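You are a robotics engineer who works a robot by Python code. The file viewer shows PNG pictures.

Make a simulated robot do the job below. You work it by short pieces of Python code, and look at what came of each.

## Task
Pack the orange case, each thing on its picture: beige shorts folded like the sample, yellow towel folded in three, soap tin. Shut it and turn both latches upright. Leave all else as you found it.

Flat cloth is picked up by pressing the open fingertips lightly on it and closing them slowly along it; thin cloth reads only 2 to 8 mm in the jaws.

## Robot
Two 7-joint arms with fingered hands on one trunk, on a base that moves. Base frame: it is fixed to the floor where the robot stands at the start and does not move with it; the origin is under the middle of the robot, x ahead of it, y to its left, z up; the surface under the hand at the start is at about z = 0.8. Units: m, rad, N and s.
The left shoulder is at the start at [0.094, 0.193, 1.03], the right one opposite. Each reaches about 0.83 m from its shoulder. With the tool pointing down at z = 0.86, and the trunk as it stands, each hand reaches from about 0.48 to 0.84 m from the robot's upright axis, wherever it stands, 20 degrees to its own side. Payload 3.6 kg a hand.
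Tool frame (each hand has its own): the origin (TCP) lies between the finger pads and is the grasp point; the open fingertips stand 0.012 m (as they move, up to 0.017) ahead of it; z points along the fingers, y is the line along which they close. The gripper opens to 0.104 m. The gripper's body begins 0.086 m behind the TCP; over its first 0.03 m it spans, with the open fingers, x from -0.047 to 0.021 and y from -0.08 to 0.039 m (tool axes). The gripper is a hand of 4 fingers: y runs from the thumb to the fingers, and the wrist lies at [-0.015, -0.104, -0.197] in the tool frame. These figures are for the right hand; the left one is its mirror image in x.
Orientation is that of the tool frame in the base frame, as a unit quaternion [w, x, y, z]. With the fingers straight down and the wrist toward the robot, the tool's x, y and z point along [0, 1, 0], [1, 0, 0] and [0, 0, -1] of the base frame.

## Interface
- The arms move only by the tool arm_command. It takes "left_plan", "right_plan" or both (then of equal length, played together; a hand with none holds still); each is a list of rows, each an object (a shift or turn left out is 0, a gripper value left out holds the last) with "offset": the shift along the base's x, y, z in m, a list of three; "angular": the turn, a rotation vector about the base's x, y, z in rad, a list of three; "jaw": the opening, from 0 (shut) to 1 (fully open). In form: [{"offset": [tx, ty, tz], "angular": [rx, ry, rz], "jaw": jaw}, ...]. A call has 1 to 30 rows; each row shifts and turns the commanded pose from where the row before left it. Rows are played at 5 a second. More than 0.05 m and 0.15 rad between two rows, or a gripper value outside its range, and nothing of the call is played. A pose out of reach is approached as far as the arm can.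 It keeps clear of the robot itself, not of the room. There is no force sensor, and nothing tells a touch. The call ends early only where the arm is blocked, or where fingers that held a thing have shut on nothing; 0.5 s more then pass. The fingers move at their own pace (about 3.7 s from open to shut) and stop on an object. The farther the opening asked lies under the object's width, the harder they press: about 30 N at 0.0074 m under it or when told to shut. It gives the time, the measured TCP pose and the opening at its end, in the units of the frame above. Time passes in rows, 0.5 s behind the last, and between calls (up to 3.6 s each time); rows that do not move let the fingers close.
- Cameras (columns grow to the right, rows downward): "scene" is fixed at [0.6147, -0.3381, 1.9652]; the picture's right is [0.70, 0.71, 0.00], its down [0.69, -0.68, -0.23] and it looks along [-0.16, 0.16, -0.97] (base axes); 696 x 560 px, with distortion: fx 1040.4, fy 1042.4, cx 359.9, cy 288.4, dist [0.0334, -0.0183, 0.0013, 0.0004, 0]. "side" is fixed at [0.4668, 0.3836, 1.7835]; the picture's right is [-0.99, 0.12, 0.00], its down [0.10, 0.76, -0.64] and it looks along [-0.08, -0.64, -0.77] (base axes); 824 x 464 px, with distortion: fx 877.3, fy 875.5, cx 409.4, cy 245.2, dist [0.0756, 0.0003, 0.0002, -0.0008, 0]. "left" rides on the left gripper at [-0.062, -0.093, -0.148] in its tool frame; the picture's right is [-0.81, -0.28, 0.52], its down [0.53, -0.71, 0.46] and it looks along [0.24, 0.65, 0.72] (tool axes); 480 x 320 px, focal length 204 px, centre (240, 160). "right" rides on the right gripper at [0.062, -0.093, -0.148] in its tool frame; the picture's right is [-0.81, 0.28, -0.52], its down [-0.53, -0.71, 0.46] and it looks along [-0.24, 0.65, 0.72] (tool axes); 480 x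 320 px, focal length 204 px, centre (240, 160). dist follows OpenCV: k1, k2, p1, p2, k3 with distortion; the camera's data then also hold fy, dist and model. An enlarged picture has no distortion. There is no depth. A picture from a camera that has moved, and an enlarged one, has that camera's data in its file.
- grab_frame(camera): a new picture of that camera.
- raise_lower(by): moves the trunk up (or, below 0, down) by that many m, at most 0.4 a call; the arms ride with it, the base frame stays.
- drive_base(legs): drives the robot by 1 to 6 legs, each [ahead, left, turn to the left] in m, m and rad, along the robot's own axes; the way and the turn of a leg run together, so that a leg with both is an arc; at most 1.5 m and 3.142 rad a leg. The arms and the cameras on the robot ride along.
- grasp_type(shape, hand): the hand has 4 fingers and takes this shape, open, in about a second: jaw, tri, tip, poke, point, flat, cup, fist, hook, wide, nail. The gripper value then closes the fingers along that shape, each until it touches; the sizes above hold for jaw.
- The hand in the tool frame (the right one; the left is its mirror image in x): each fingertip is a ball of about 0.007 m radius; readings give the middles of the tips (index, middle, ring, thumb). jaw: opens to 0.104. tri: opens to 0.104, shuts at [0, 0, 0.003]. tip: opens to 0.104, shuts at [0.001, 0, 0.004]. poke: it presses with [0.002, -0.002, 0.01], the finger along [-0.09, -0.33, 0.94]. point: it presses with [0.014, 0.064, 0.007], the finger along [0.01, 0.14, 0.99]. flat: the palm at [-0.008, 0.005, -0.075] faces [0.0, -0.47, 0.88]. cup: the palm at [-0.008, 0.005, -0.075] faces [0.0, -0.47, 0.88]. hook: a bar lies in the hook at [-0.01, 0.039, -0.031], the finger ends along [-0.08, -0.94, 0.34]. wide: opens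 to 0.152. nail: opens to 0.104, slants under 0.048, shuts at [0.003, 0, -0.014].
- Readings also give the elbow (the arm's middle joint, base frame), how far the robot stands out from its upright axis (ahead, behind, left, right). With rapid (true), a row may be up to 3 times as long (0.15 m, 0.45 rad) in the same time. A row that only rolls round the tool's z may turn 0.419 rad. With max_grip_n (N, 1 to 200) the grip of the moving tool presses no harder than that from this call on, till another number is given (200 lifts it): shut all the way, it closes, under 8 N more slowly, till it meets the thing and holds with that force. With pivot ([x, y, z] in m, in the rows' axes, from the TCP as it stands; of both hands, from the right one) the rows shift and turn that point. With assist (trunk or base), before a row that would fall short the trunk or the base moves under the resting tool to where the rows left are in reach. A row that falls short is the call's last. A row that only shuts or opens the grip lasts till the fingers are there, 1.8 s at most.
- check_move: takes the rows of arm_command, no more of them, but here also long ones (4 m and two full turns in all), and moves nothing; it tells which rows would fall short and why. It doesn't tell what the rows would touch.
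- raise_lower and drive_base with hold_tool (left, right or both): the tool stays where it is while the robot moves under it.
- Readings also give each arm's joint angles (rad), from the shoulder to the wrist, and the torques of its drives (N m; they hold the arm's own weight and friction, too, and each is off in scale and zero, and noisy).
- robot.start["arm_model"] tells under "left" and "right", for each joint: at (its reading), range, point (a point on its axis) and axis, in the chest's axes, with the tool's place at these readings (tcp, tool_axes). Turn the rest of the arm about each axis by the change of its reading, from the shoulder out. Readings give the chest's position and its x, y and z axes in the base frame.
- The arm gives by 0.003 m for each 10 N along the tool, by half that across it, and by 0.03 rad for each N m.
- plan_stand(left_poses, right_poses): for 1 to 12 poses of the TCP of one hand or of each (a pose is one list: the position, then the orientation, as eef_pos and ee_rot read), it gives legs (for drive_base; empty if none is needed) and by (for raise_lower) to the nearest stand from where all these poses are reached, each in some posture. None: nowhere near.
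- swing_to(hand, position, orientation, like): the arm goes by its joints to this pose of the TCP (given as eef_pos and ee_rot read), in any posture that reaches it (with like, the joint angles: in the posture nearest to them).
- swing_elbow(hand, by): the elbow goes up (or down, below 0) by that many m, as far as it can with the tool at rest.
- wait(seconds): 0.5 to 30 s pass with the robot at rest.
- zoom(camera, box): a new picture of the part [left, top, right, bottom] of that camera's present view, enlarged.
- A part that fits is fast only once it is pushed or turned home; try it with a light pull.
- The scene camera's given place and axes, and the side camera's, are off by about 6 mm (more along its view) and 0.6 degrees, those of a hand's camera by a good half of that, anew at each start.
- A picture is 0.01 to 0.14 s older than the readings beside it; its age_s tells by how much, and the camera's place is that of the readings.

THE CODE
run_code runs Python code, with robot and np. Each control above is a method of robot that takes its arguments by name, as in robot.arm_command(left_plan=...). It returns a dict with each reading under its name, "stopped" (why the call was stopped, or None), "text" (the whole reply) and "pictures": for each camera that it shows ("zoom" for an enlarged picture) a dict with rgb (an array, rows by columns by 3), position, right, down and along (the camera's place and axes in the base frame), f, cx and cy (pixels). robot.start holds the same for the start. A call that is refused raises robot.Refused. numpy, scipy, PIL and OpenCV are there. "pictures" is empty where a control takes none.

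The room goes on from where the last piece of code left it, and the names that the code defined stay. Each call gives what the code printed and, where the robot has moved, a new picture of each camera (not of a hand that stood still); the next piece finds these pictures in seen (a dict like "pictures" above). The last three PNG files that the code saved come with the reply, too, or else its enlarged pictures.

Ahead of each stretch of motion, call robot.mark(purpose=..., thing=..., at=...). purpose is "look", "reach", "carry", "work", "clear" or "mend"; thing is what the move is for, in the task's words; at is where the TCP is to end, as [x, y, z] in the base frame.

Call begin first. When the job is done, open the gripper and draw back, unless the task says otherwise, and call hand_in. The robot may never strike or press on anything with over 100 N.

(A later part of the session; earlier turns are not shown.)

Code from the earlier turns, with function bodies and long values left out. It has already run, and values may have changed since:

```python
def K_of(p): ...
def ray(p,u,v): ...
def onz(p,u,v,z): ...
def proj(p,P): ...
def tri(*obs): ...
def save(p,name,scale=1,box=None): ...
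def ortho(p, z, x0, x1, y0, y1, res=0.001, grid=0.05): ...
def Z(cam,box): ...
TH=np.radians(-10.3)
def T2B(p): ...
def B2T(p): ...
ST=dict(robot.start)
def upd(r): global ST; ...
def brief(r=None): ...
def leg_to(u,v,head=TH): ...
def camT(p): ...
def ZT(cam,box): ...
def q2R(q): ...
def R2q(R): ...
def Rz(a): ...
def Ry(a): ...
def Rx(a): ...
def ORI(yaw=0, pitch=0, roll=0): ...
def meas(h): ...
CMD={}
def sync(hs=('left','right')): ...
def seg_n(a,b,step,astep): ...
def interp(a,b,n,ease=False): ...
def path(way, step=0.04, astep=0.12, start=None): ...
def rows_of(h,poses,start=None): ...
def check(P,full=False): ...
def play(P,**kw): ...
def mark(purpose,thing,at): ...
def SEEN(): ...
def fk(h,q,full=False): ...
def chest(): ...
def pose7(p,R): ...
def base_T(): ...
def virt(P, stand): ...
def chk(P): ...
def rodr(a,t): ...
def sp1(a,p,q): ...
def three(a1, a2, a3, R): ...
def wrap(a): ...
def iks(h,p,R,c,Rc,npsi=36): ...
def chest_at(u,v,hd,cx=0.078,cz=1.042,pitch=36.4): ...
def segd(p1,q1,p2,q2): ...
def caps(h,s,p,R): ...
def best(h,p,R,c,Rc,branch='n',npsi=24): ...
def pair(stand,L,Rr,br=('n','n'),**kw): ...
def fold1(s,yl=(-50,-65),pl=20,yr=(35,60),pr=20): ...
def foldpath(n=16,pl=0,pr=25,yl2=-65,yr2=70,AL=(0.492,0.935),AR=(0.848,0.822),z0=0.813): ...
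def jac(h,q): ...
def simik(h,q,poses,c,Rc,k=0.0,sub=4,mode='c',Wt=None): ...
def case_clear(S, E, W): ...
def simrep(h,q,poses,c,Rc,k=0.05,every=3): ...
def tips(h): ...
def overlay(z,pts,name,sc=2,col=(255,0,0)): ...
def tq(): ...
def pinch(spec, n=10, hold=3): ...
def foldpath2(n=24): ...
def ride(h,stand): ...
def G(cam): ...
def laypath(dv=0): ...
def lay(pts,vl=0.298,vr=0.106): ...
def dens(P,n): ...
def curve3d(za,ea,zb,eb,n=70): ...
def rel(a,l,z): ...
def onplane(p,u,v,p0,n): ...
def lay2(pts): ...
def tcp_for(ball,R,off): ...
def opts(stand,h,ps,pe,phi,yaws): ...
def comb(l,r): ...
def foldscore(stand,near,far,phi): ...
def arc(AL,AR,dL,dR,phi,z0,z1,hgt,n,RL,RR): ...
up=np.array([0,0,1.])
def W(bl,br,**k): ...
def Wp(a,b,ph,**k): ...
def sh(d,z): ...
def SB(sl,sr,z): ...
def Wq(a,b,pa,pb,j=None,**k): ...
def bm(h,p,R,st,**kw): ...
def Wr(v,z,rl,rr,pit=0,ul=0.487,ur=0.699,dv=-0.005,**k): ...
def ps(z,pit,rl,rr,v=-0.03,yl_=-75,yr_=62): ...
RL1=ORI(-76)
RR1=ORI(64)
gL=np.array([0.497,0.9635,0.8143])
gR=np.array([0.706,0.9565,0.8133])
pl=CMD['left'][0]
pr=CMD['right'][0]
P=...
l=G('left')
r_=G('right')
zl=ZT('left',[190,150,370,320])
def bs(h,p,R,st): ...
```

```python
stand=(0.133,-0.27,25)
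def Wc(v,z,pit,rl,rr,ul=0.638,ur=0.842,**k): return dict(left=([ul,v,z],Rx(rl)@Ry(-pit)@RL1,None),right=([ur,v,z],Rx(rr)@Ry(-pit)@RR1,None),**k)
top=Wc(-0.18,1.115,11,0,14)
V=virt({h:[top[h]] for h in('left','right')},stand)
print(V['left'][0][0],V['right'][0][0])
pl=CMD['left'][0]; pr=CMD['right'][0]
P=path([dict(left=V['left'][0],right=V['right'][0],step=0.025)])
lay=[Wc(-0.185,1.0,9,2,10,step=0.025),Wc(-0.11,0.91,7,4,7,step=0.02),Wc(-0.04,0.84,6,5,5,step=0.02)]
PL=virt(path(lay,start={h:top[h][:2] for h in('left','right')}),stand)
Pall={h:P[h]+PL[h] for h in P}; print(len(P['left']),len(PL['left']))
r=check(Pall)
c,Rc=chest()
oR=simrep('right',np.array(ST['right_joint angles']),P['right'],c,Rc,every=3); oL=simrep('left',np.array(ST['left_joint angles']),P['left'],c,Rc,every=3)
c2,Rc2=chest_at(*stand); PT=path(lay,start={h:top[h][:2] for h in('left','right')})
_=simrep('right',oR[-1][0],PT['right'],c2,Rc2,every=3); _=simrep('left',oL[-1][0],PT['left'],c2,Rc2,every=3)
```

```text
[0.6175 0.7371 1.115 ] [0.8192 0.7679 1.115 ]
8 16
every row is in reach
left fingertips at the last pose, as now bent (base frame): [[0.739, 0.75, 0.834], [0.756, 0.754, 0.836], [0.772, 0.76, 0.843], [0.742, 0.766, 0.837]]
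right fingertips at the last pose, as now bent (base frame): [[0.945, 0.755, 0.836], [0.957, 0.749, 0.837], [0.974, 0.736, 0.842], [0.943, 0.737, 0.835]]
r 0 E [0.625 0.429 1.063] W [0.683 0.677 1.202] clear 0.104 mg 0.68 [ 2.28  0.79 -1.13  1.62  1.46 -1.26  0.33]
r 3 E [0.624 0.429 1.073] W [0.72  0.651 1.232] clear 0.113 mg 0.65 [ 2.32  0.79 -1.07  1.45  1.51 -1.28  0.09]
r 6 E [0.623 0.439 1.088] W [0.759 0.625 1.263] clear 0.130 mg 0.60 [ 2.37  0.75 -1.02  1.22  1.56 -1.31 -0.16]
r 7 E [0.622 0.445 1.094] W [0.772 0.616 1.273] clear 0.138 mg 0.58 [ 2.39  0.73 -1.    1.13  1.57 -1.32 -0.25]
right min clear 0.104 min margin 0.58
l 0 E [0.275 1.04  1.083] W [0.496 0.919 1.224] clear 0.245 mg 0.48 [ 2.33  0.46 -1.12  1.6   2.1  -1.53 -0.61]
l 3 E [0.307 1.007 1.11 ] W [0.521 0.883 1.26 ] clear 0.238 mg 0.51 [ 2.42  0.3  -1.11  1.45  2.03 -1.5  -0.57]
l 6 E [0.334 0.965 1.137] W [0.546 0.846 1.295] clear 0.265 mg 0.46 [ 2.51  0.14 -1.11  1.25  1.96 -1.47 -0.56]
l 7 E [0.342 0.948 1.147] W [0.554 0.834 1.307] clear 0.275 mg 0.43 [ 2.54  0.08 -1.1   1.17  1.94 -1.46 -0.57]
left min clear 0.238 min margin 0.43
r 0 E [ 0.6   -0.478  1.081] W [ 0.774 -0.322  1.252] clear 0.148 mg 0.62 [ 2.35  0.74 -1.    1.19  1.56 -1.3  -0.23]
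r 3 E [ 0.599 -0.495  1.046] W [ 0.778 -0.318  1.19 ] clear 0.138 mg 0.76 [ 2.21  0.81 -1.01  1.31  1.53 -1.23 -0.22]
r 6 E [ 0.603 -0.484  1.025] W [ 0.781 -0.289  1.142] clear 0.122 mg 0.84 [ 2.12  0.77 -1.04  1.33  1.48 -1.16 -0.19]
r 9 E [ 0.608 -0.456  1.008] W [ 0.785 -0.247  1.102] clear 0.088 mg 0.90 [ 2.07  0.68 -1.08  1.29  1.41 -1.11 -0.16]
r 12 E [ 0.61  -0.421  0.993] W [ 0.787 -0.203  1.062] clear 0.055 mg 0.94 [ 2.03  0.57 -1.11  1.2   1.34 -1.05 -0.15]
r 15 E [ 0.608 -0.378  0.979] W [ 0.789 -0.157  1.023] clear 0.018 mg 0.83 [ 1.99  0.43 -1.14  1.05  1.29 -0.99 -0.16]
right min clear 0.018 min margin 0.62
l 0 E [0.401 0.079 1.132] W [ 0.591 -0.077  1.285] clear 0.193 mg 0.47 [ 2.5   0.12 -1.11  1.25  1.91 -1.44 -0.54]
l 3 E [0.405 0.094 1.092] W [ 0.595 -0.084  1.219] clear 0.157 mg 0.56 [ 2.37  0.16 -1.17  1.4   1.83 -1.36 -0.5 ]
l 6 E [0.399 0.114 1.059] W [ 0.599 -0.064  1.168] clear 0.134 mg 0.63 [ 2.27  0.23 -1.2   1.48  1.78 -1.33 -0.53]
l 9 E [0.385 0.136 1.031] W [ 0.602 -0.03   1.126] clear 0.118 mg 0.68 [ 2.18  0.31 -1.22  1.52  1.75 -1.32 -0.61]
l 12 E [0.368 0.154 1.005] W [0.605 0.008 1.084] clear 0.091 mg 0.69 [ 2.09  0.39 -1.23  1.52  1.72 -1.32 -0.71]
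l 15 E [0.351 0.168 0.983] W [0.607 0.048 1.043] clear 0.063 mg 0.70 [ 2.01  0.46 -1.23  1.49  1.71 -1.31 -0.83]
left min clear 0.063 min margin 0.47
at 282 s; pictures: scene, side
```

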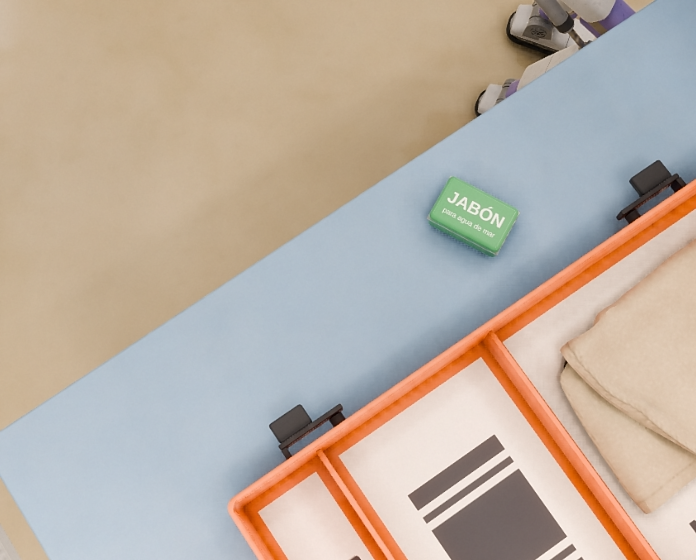

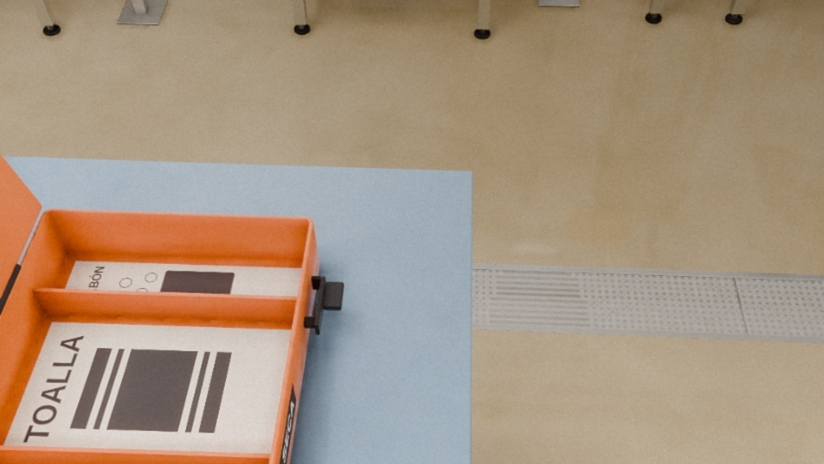

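```python
top=Wc(-0.18,1.13,12,0,15)
V=virt({h:[top[h]] for h in('left','right')},stand)
P=path([dict(left=V['left'][0],right=V['right'][0],step=0.025)])
mark('carry','yellow towel',[0.842,-0.04,0.84])
r=play(P)
l=G('left'); r_=G('right'); save(np.hstack([l['rgb'],r_['rgb']]),'b.png',1.8)
print(ST['stands out'], B2T(ST['right_elbow']), B2T(ST['left_elbow']))
print(leg_to(stand[0],stand[1],TH+np.radians(stand[2])))
```

```text
err {'left': (array([ 0.0014, -0.0004, -0.0005]), 0.007), 'right': (array([ 0.0023, -0.0004,  0.0002]), 0.006)} w {'left': 0.0, 'right': 0.0} t 283.7
["left joints allow a turn about the tool's z of: [0.524, -1.571]", "right joints allow a turn about the tool's z of: [1.745, -0.524]"]
[0.72, 0.29, 0.27, 0.46] [0.6198 0.443  1.105 ] [0.3369 0.9424 1.163 ]
[-0.4120344604729272, -0.735232880799756, -0.1514365999568335]
at 284 s; pictures: scene, right, left, side, b.png
```

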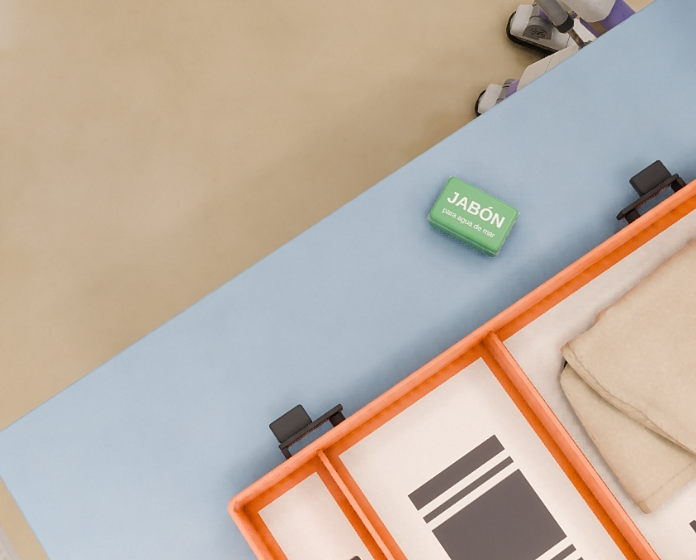

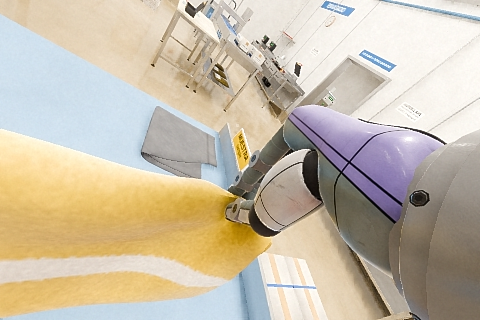

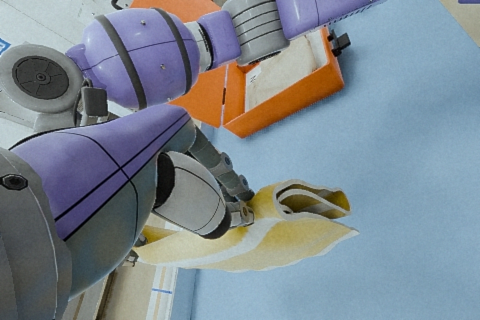

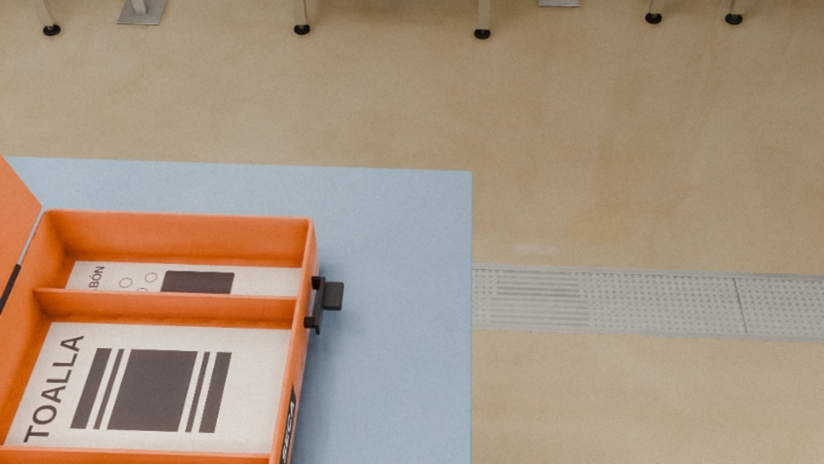

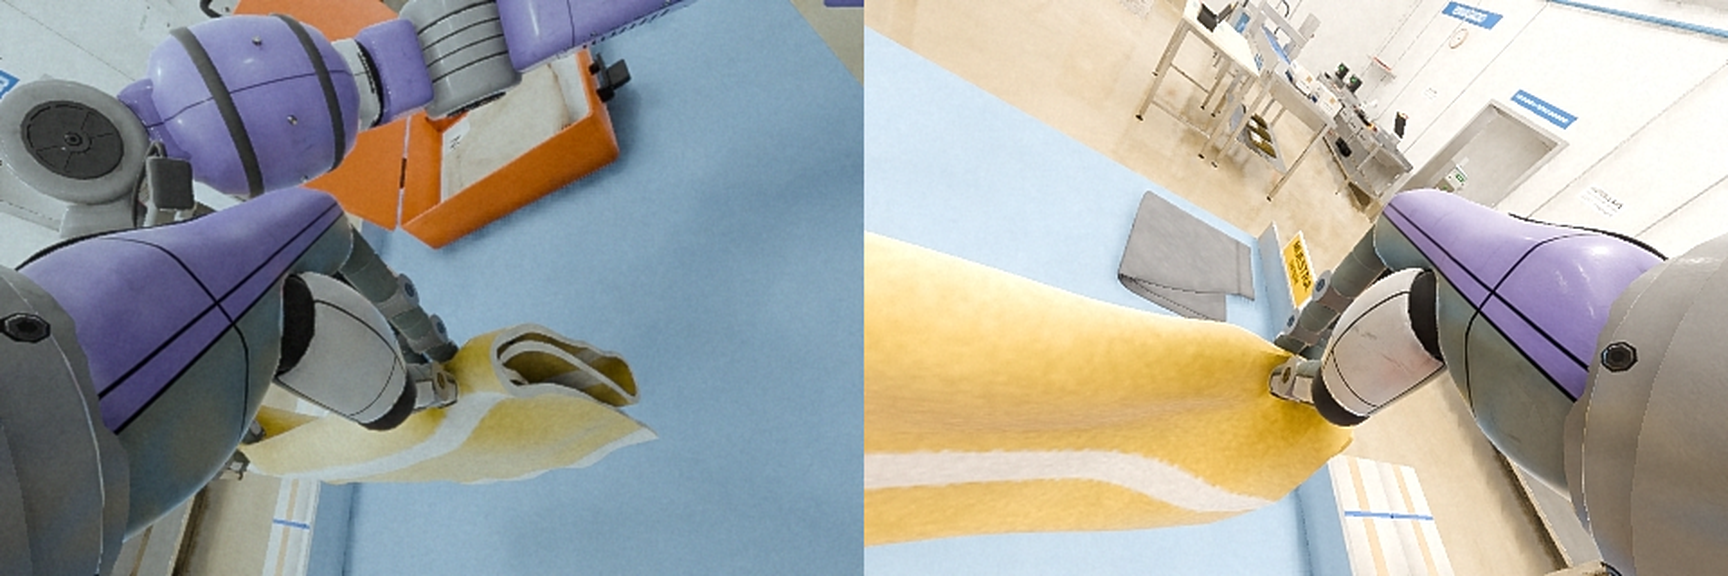

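```python
lg=leg_to(stand[0],stand[1],TH+np.radians(stand[2]))
r=upd(robot.drive_base(legs=[lg])); sync(); print(r['stopped'], base_T()); print(CMD['left'][0],CMD['right'][0])
s=G('side'); sc_=G('scene'); l=G('left'); r_=G('right')
save(s,'a.png',1.6); save(sc_,'c.png',1.5); save(np.hstack([l['rgb'],r_['rgb']]),'b.png',1.8)
```

```text
None (np.float64(0.1304833154199779), np.float64(-0.26666661657772345), np.float64(25.254198452914487))
[ 0.6416 -0.1787  1.1294] [ 0.8464 -0.1808  1.1299]
at 295 s; pictures: scene, right, left, side, a.png, c.png, b.png
```

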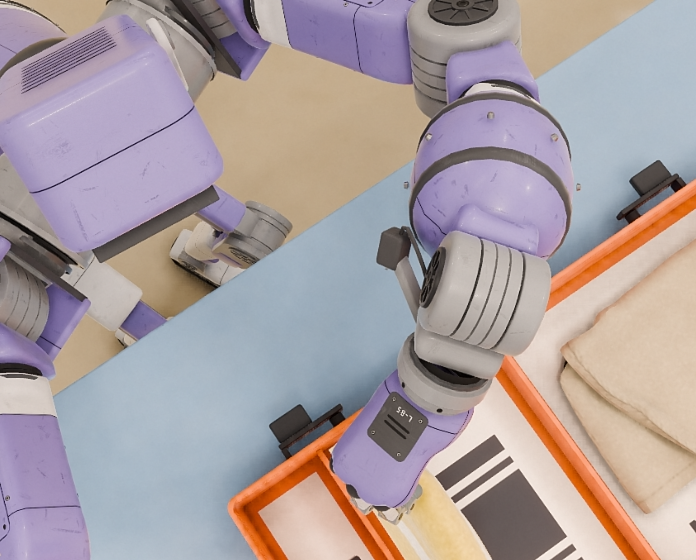

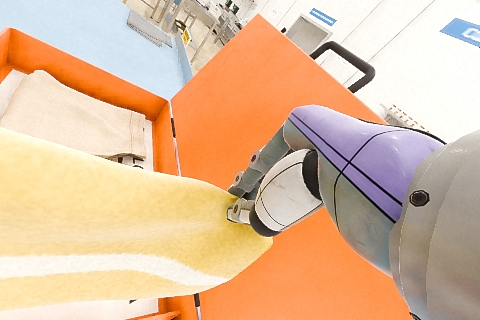

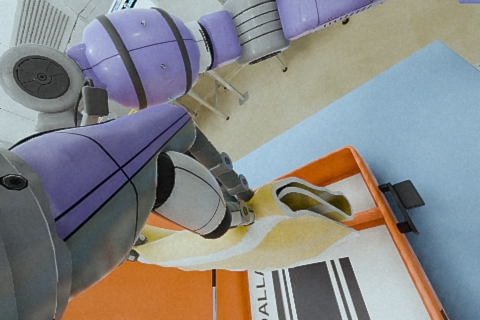

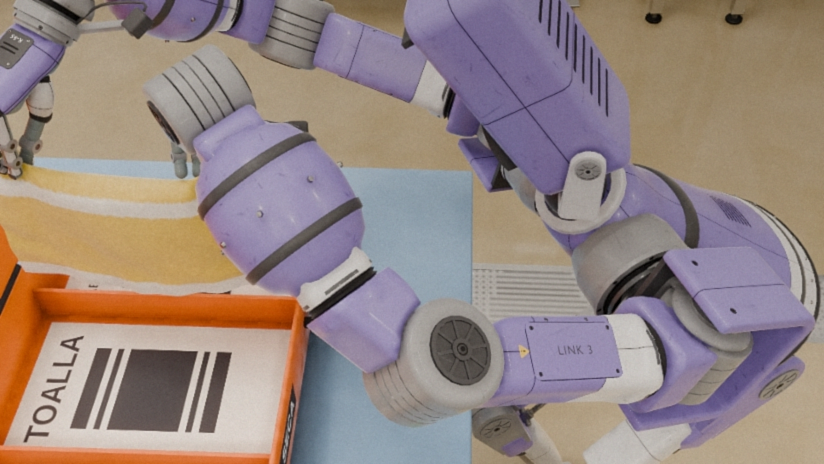

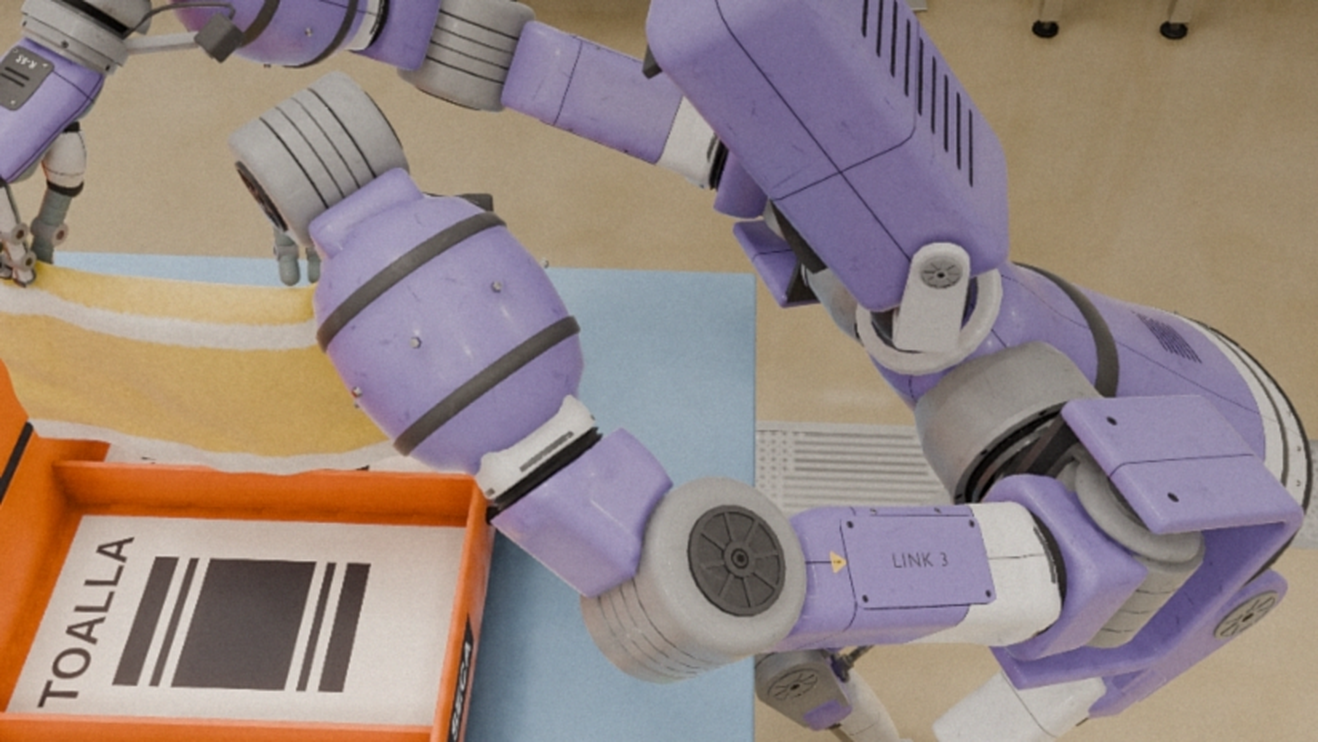

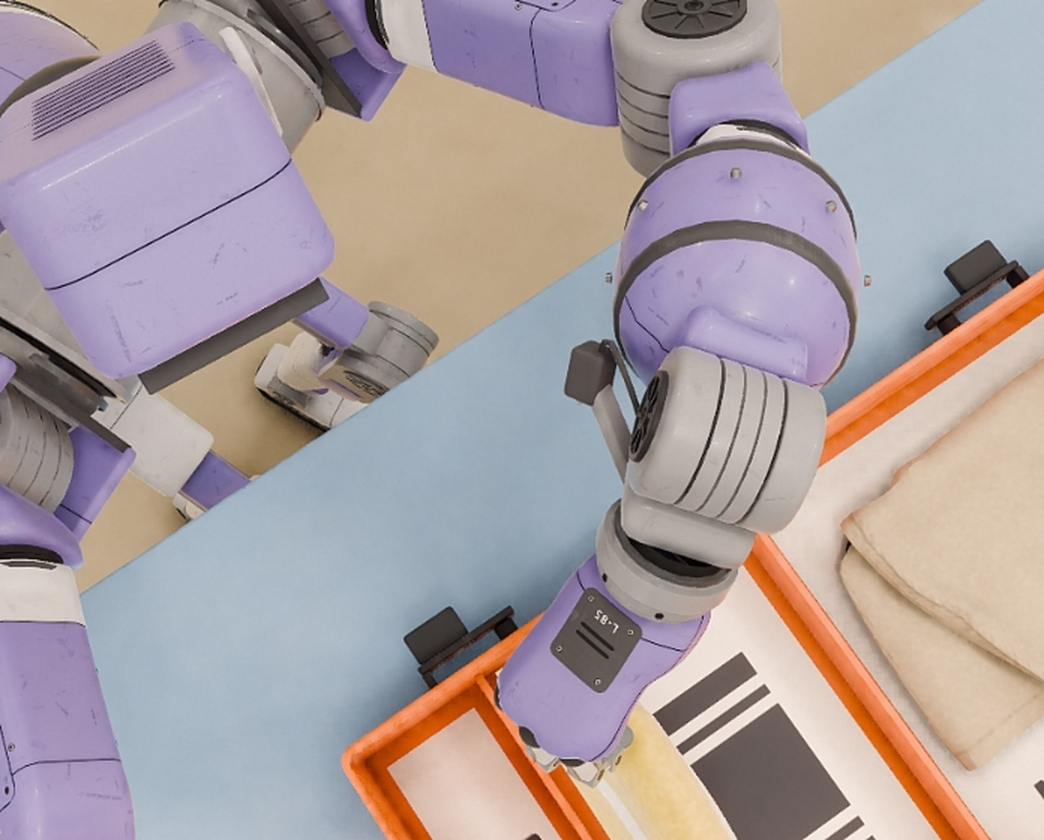

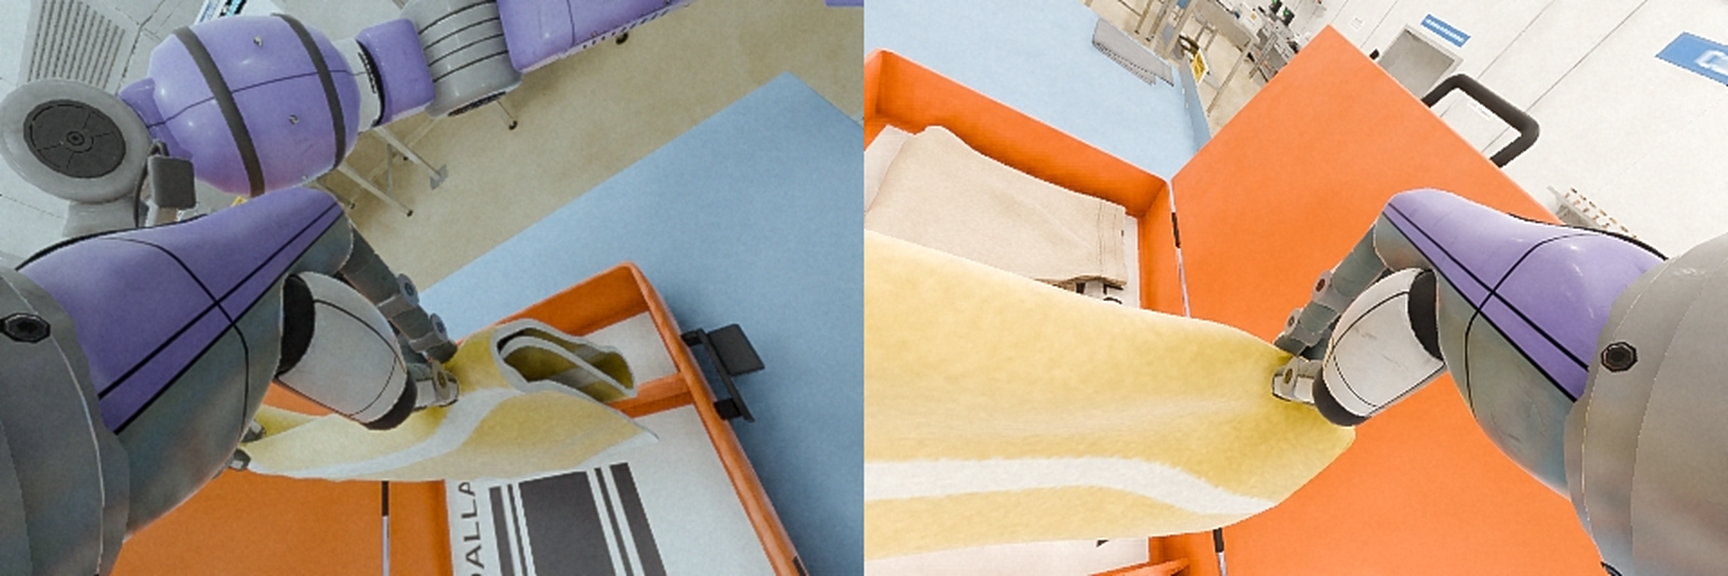

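```python
def onv(p,u,v,vv):
    o,r=ray(p,u,v); return o+r*(vv-o[1])/r[1]
def onu(p,u,v,uu):
    o,r=ray(p,u,v); return o+r*(uu-o[0])/r[0]
for px in [(20,268),(80,277),(150,294),(210,294),(255,290)]: print(px,onv(s,*px,-0.165).round(3))
print('nearA',onu(l,365,243,0.598).round(3),'nearB',onu(l,352,212,0.598).round(3))
def line(a,b,n=14): return np.linspace(a,b,n)
pts=np.vstack([line([0.578,-0.32,0.9],[0.578,0.355,0.9],24),line([0.927,-0.32,0.9],[0.927,0.355,0.9],24),line([0.578,-0.217,0.86],[0.927,-0.217,0.86]),line([0.578,0.008,0.86],[0.927,0.008,0.86]),line([0.578,-0.32,0.9],[0.927,-0.32,0.9])])
overlay(s,pts,'a.png',1.6); overlay(l,pts,'b.png',2.4); overlay(r_,pts,'c.png',2.4)
```

```text
(20, 268) [ 0.883 -0.165  0.965]
(80, 277) [ 0.817 -0.165  0.953]
(150, 294) [ 0.74  -0.165  0.924]
(210, 294) [ 0.666 -0.165  0.929]
(255, 290) [ 0.61  -0.165  0.941]
nearA [ 0.598 -0.152  0.948] nearB [ 0.598 -0.193  0.949]
at 295 s; pictures: a.png, b.png, c.png
```

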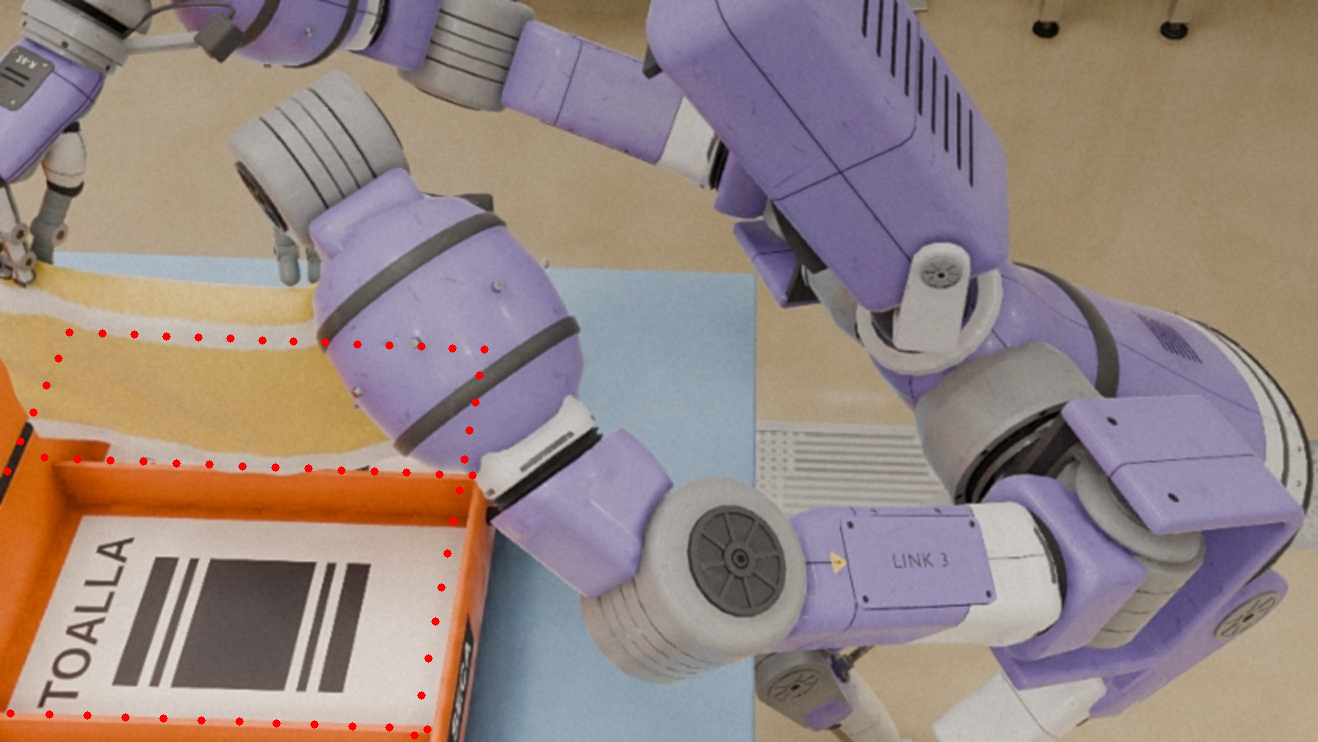

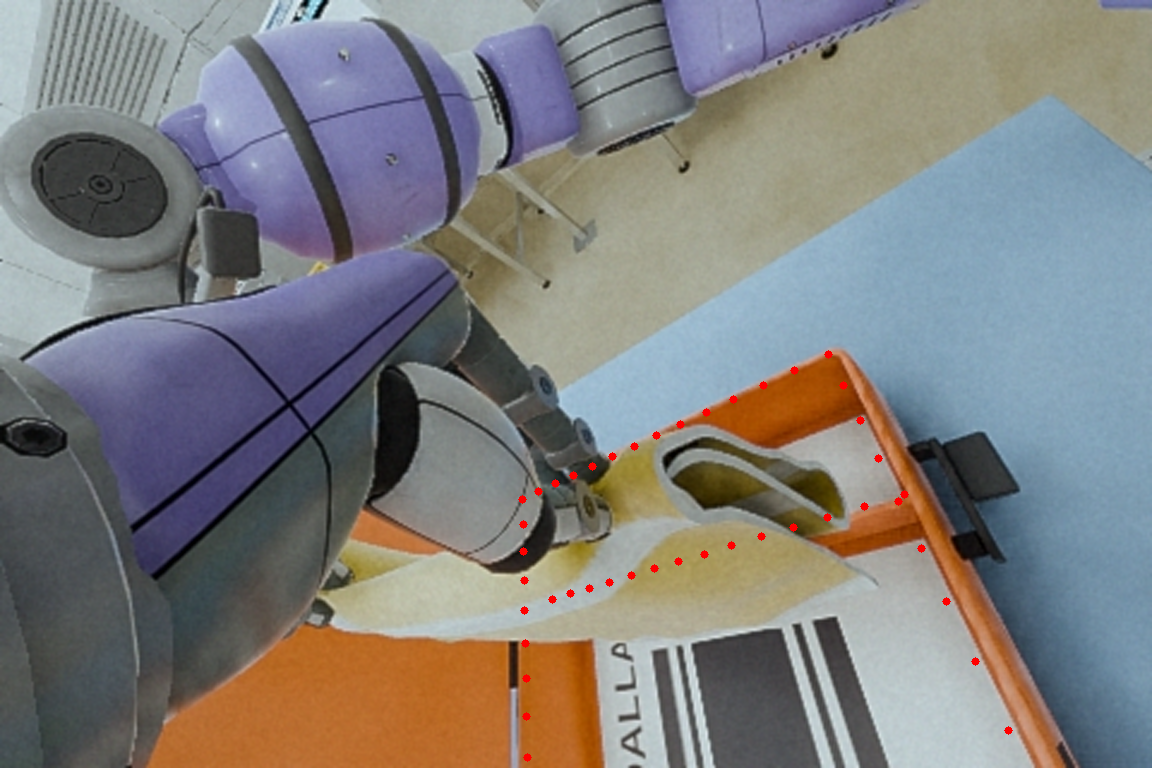

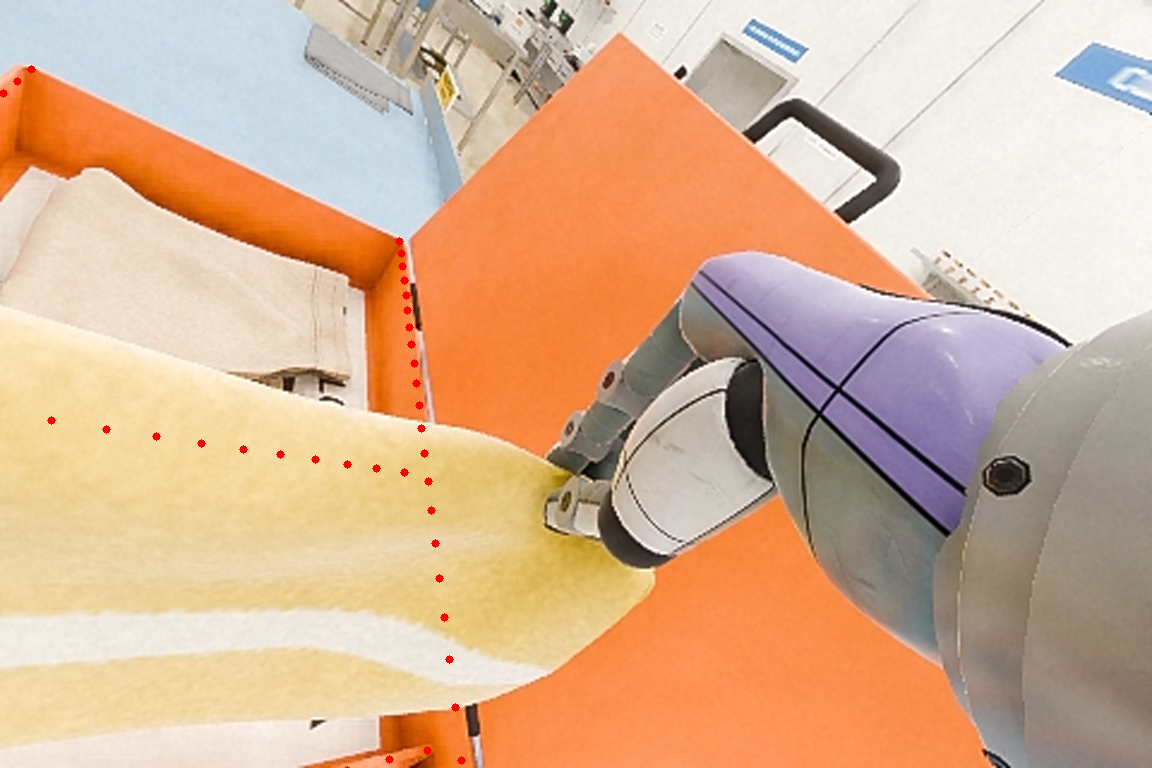

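```python
def Wc(v,z,pit,rl,rr,ul=0.642,ur=0.8465,**k): return dict(left=([ul,v,z],Rx(rl)@Ry(-pit)@RL1,None),right=([ur,v,z],Rx(rr)@Ry(-pit)@RR1,None),**k)
a=[Wc(-0.06,1.085,11,0,14,step=0.022),Wc(-0.025,1.045,9,0,12,step=0.014),Wc(-0.02,1.012,8,0,10,step=0.012)]
b=[Wc(-0.055,0.985,7,2,10,step=0.016),Wc(-0.155,0.872,4,10,10,step=0.018)]
P=path(a+b); r=check(P)
c,Rc=chest()
_=simrep('right',np.array(ST['right_joint angles']),P['right'],c,Rc,every=4); _=simrep('left',np.array(ST['left_joint angles']),P['left'],c,Rc,every=4)
if 'every row is in reach' in r['text']:
    mark('carry','yellow towel',[0.8465,-0.155,0.872])
    r=play(path(a))
    s=G('side'); sc_=G('scene'); l=G('left'); r_=G('right')
    save(s,'a.png',2.5,(0,230,420,464)); save(np.hstack([l['rgb'],r_['rgb']]),'b.png',1.8)
```

```text
every row is in reach
left fingertips at the last pose, as now bent (base frame): [[0.597, -0.272, 0.866], [0.614, -0.271, 0.868], [0.632, -0.267, 0.875], [0.603, -0.256, 0.871]]
right fingertips at the last pose, as now bent (base frame): [[0.802, -0.296, 0.868], [0.815, -0.304, 0.868], [0.827, -0.32, 0.871], [0.797, -0.314, 0.867]]
r 0 E [ 0.599 -0.457  1.103] W [ 0.774 -0.306  1.276] clear 0.152 mg 0.54 [ 2.42  0.69 -1.05  1.1   1.58 -1.27 -0.24]
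r 4 E [ 0.606 -0.401  1.098] W [ 0.777 -0.223  1.249] clear 0.134 mg 0.58 [ 2.39  0.52 -1.08  1.02  1.49 -1.19 -0.18]
r 8 E [ 0.605 -0.361  1.087] W [ 0.782 -0.173  1.218] clear 0.117 mg 0.62 [ 2.34  0.39 -1.1   0.91  1.45 -1.15 -0.18]
r 12 E [ 0.606 -0.348  1.07 ] W [ 0.787 -0.152  1.182] clear 0.099 mg 0.68 [ 2.28  0.35 -1.11  0.89  1.41 -1.14 -0.19]
r 16 E [ 0.612 -0.399  1.037] W [ 0.792 -0.198  1.144] clear 0.079 mg 0.80 [ 2.17  0.52 -1.07  1.09  1.42 -1.13 -0.17]
r 20 E [ 0.608 -0.443  1.004] W [ 0.796 -0.243  1.095] clear 0.078 mg 0.92 [ 2.04  0.66 -1.04  1.23  1.44 -1.09 -0.2 ]
r 24 E [ 0.596 -0.481  0.977] W [ 0.801 -0.288  1.046] clear 0.062 mg 0.97 [ 1.91  0.77 -1.01  1.3   1.49 -1.04 -0.28]
right min clear 0.062 min margin 0.54
l 0 E [0.393 0.084 1.155] W [ 0.592 -0.054  1.313] clear 0.217 mg 0.40 [ 2.56  0.13 -1.14  1.16  1.99 -1.46 -0.62]
l 4 E [0.377 0.131 1.123] W [0.593 0.025 1.284] clear 0.199 mg 0.49 [ 2.46  0.28 -1.11  1.21  1.97 -1.52 -0.72]
l 8 E [0.367 0.154 1.096] W [0.599 0.071 1.248] clear 0.182 mg 0.46 [ 2.37  0.37 -1.09  1.23  1.95 -1.55 -0.8 ]
l 12 E [0.363 0.166 1.068] W [0.604 0.085 1.206] clear 0.165 mg 0.48 [ 2.28  0.41 -1.09  1.28  1.92 -1.53 -0.83]
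l 16 E [0.376 0.153 1.052] W [0.608 0.029 1.172] clear 0.145 mg 0.55 [ 2.23  0.35 -1.14  1.39  1.84 -1.45 -0.72]
l 20 E [0.392 0.133 1.034] W [ 0.613 -0.028  1.128] clear 0.117 mg 0.62 [ 2.17  0.27 -1.22  1.46  1.72 -1.39 -0.61]
l 24 E [0.41  0.104 1.016] W [ 0.618 -0.086  1.083] clear 0.088 mg 0.57 [ 2.13  0.17 -1.3   1.47  1.61 -1.33 -0.52]
left min clear 0.088 min margin 0.40
err {'left': (array([-0.0001, -0.0015,  0.    ]), 0.006), 'right': (array([-0.0003, -0.0008, -0.0002]), 0.006)} w {'left': 0.0, 'right': 0.0} t 299.9
["left joints allow a turn about the tool's z of: [0.873, -3.84]", "right joints allow a turn about the tool's z of: [1.571, -0.349]"]
at 301 s; pictures: scene, right, left, side, a.png, b.png
```

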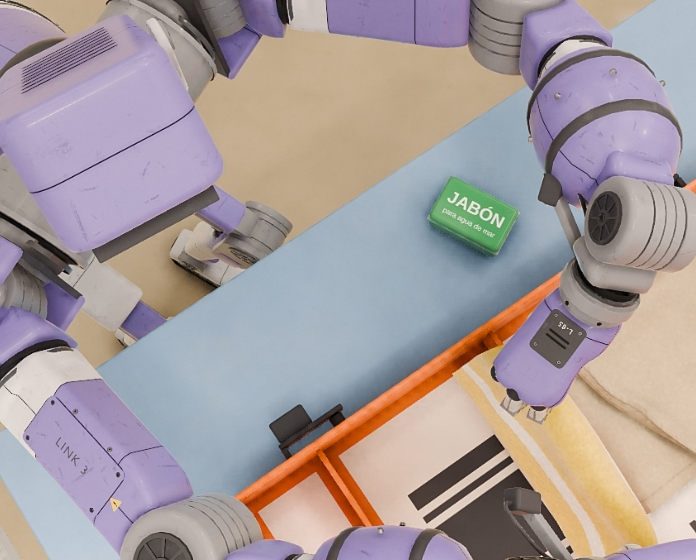

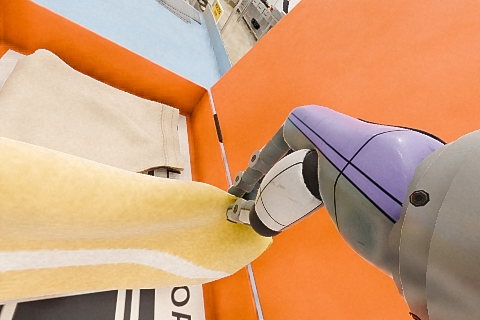

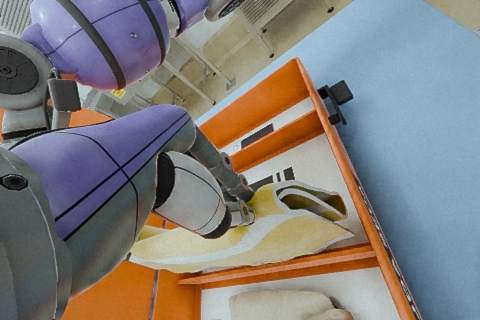

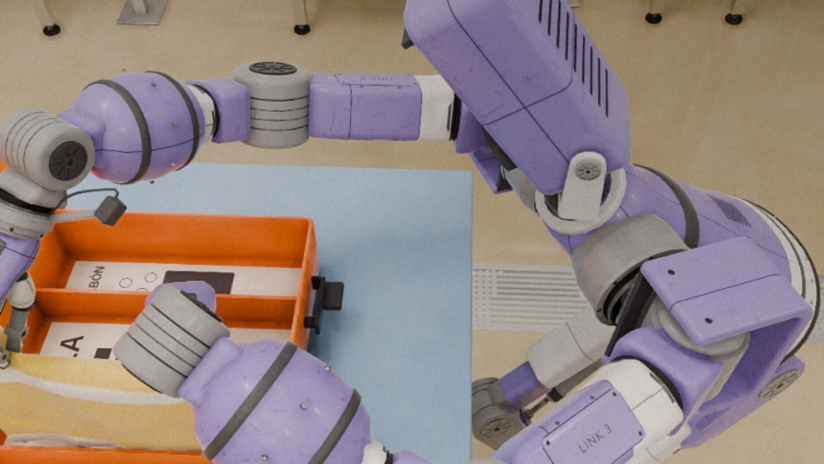

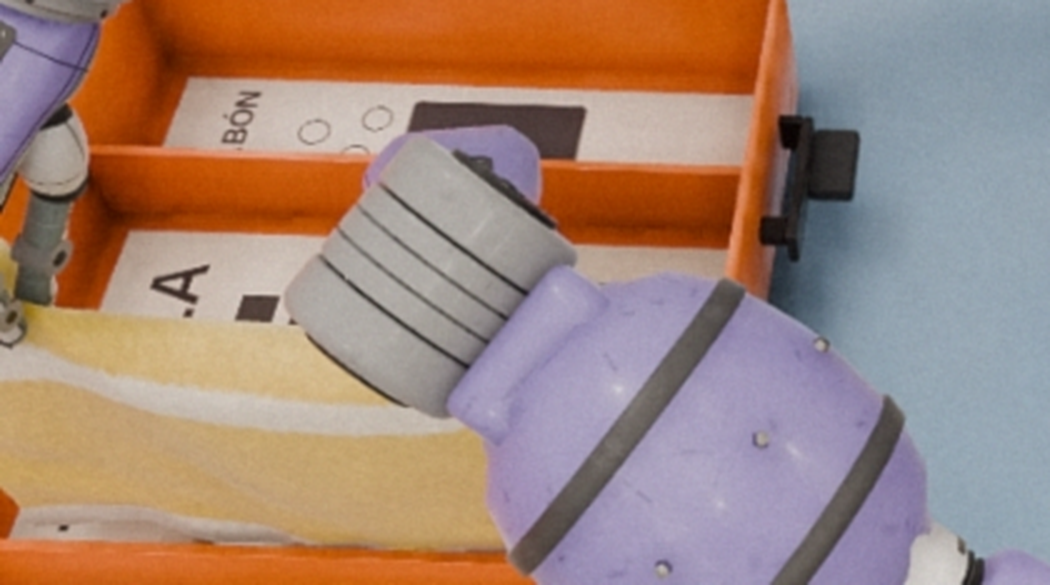

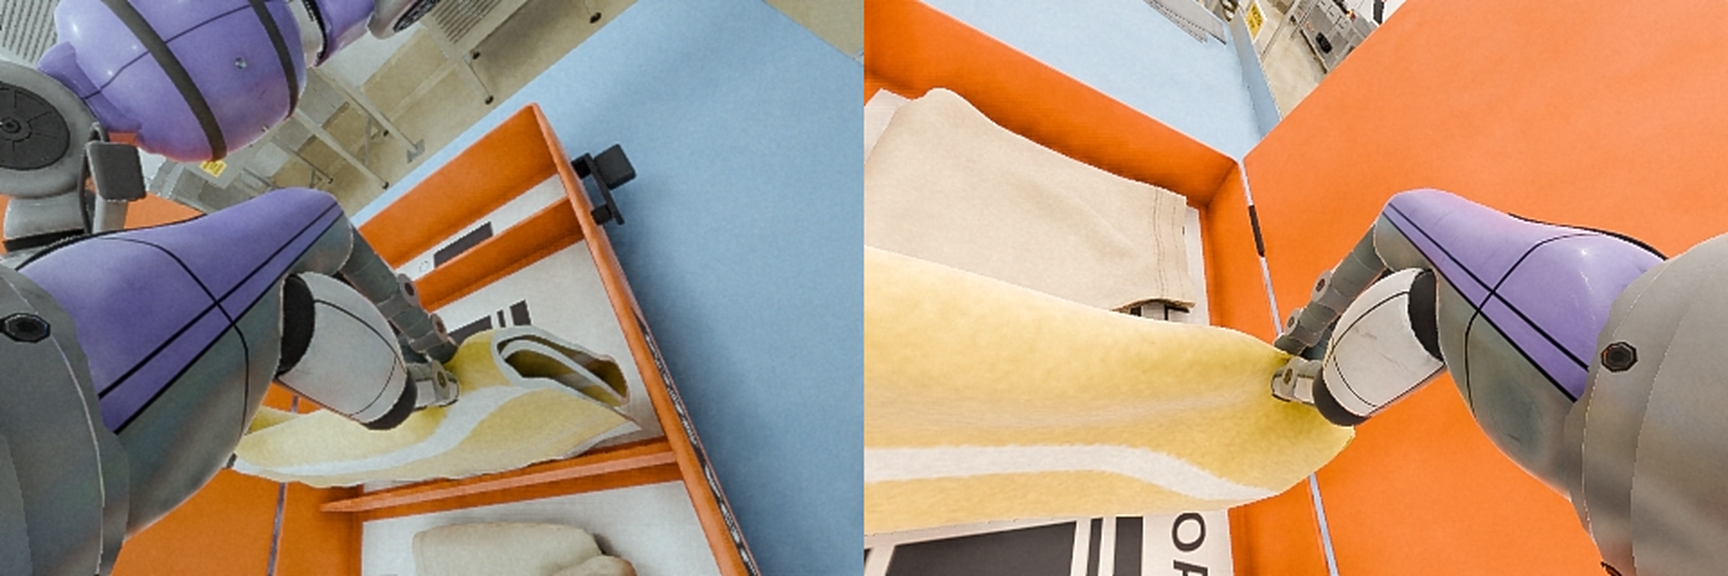

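```python
b=[Wc(-0.024,0.996,7,0,10,step=0.01),Wc(-0.06,0.965,6,3,10,step=0.014),Wc(-0.152,0.87,4,10,10,step=0.016)]
r=play(path(b)); print(B2T(ST['right_elbow']))
s=G('side'); sc_=G('scene'); l=G('left'); r_=G('right')
save(s,'a.png',2.5,(0,230,420,464)); save(np.hstack([l['rgb'],r_['rgb']]),'b.png',1.8)
```

```text
err {'left': (array([ 0.    , -0.0016, -0.0007]), 0.002), 'right': (array([-0.0003, -0.0017, -0.0007]), 0.003)} w {'left': 0.0, 'right': 0.0} t 305.3
["left joints allow a turn about the tool's z of: [1.222, -2.793]", "right joints allow a turn about the tool's z of: [2.618, -0.698]"]
[ 0.5973 -0.485   0.989 ]
at 305 s; pictures: scene, right, left, side, a.png, b.png
```

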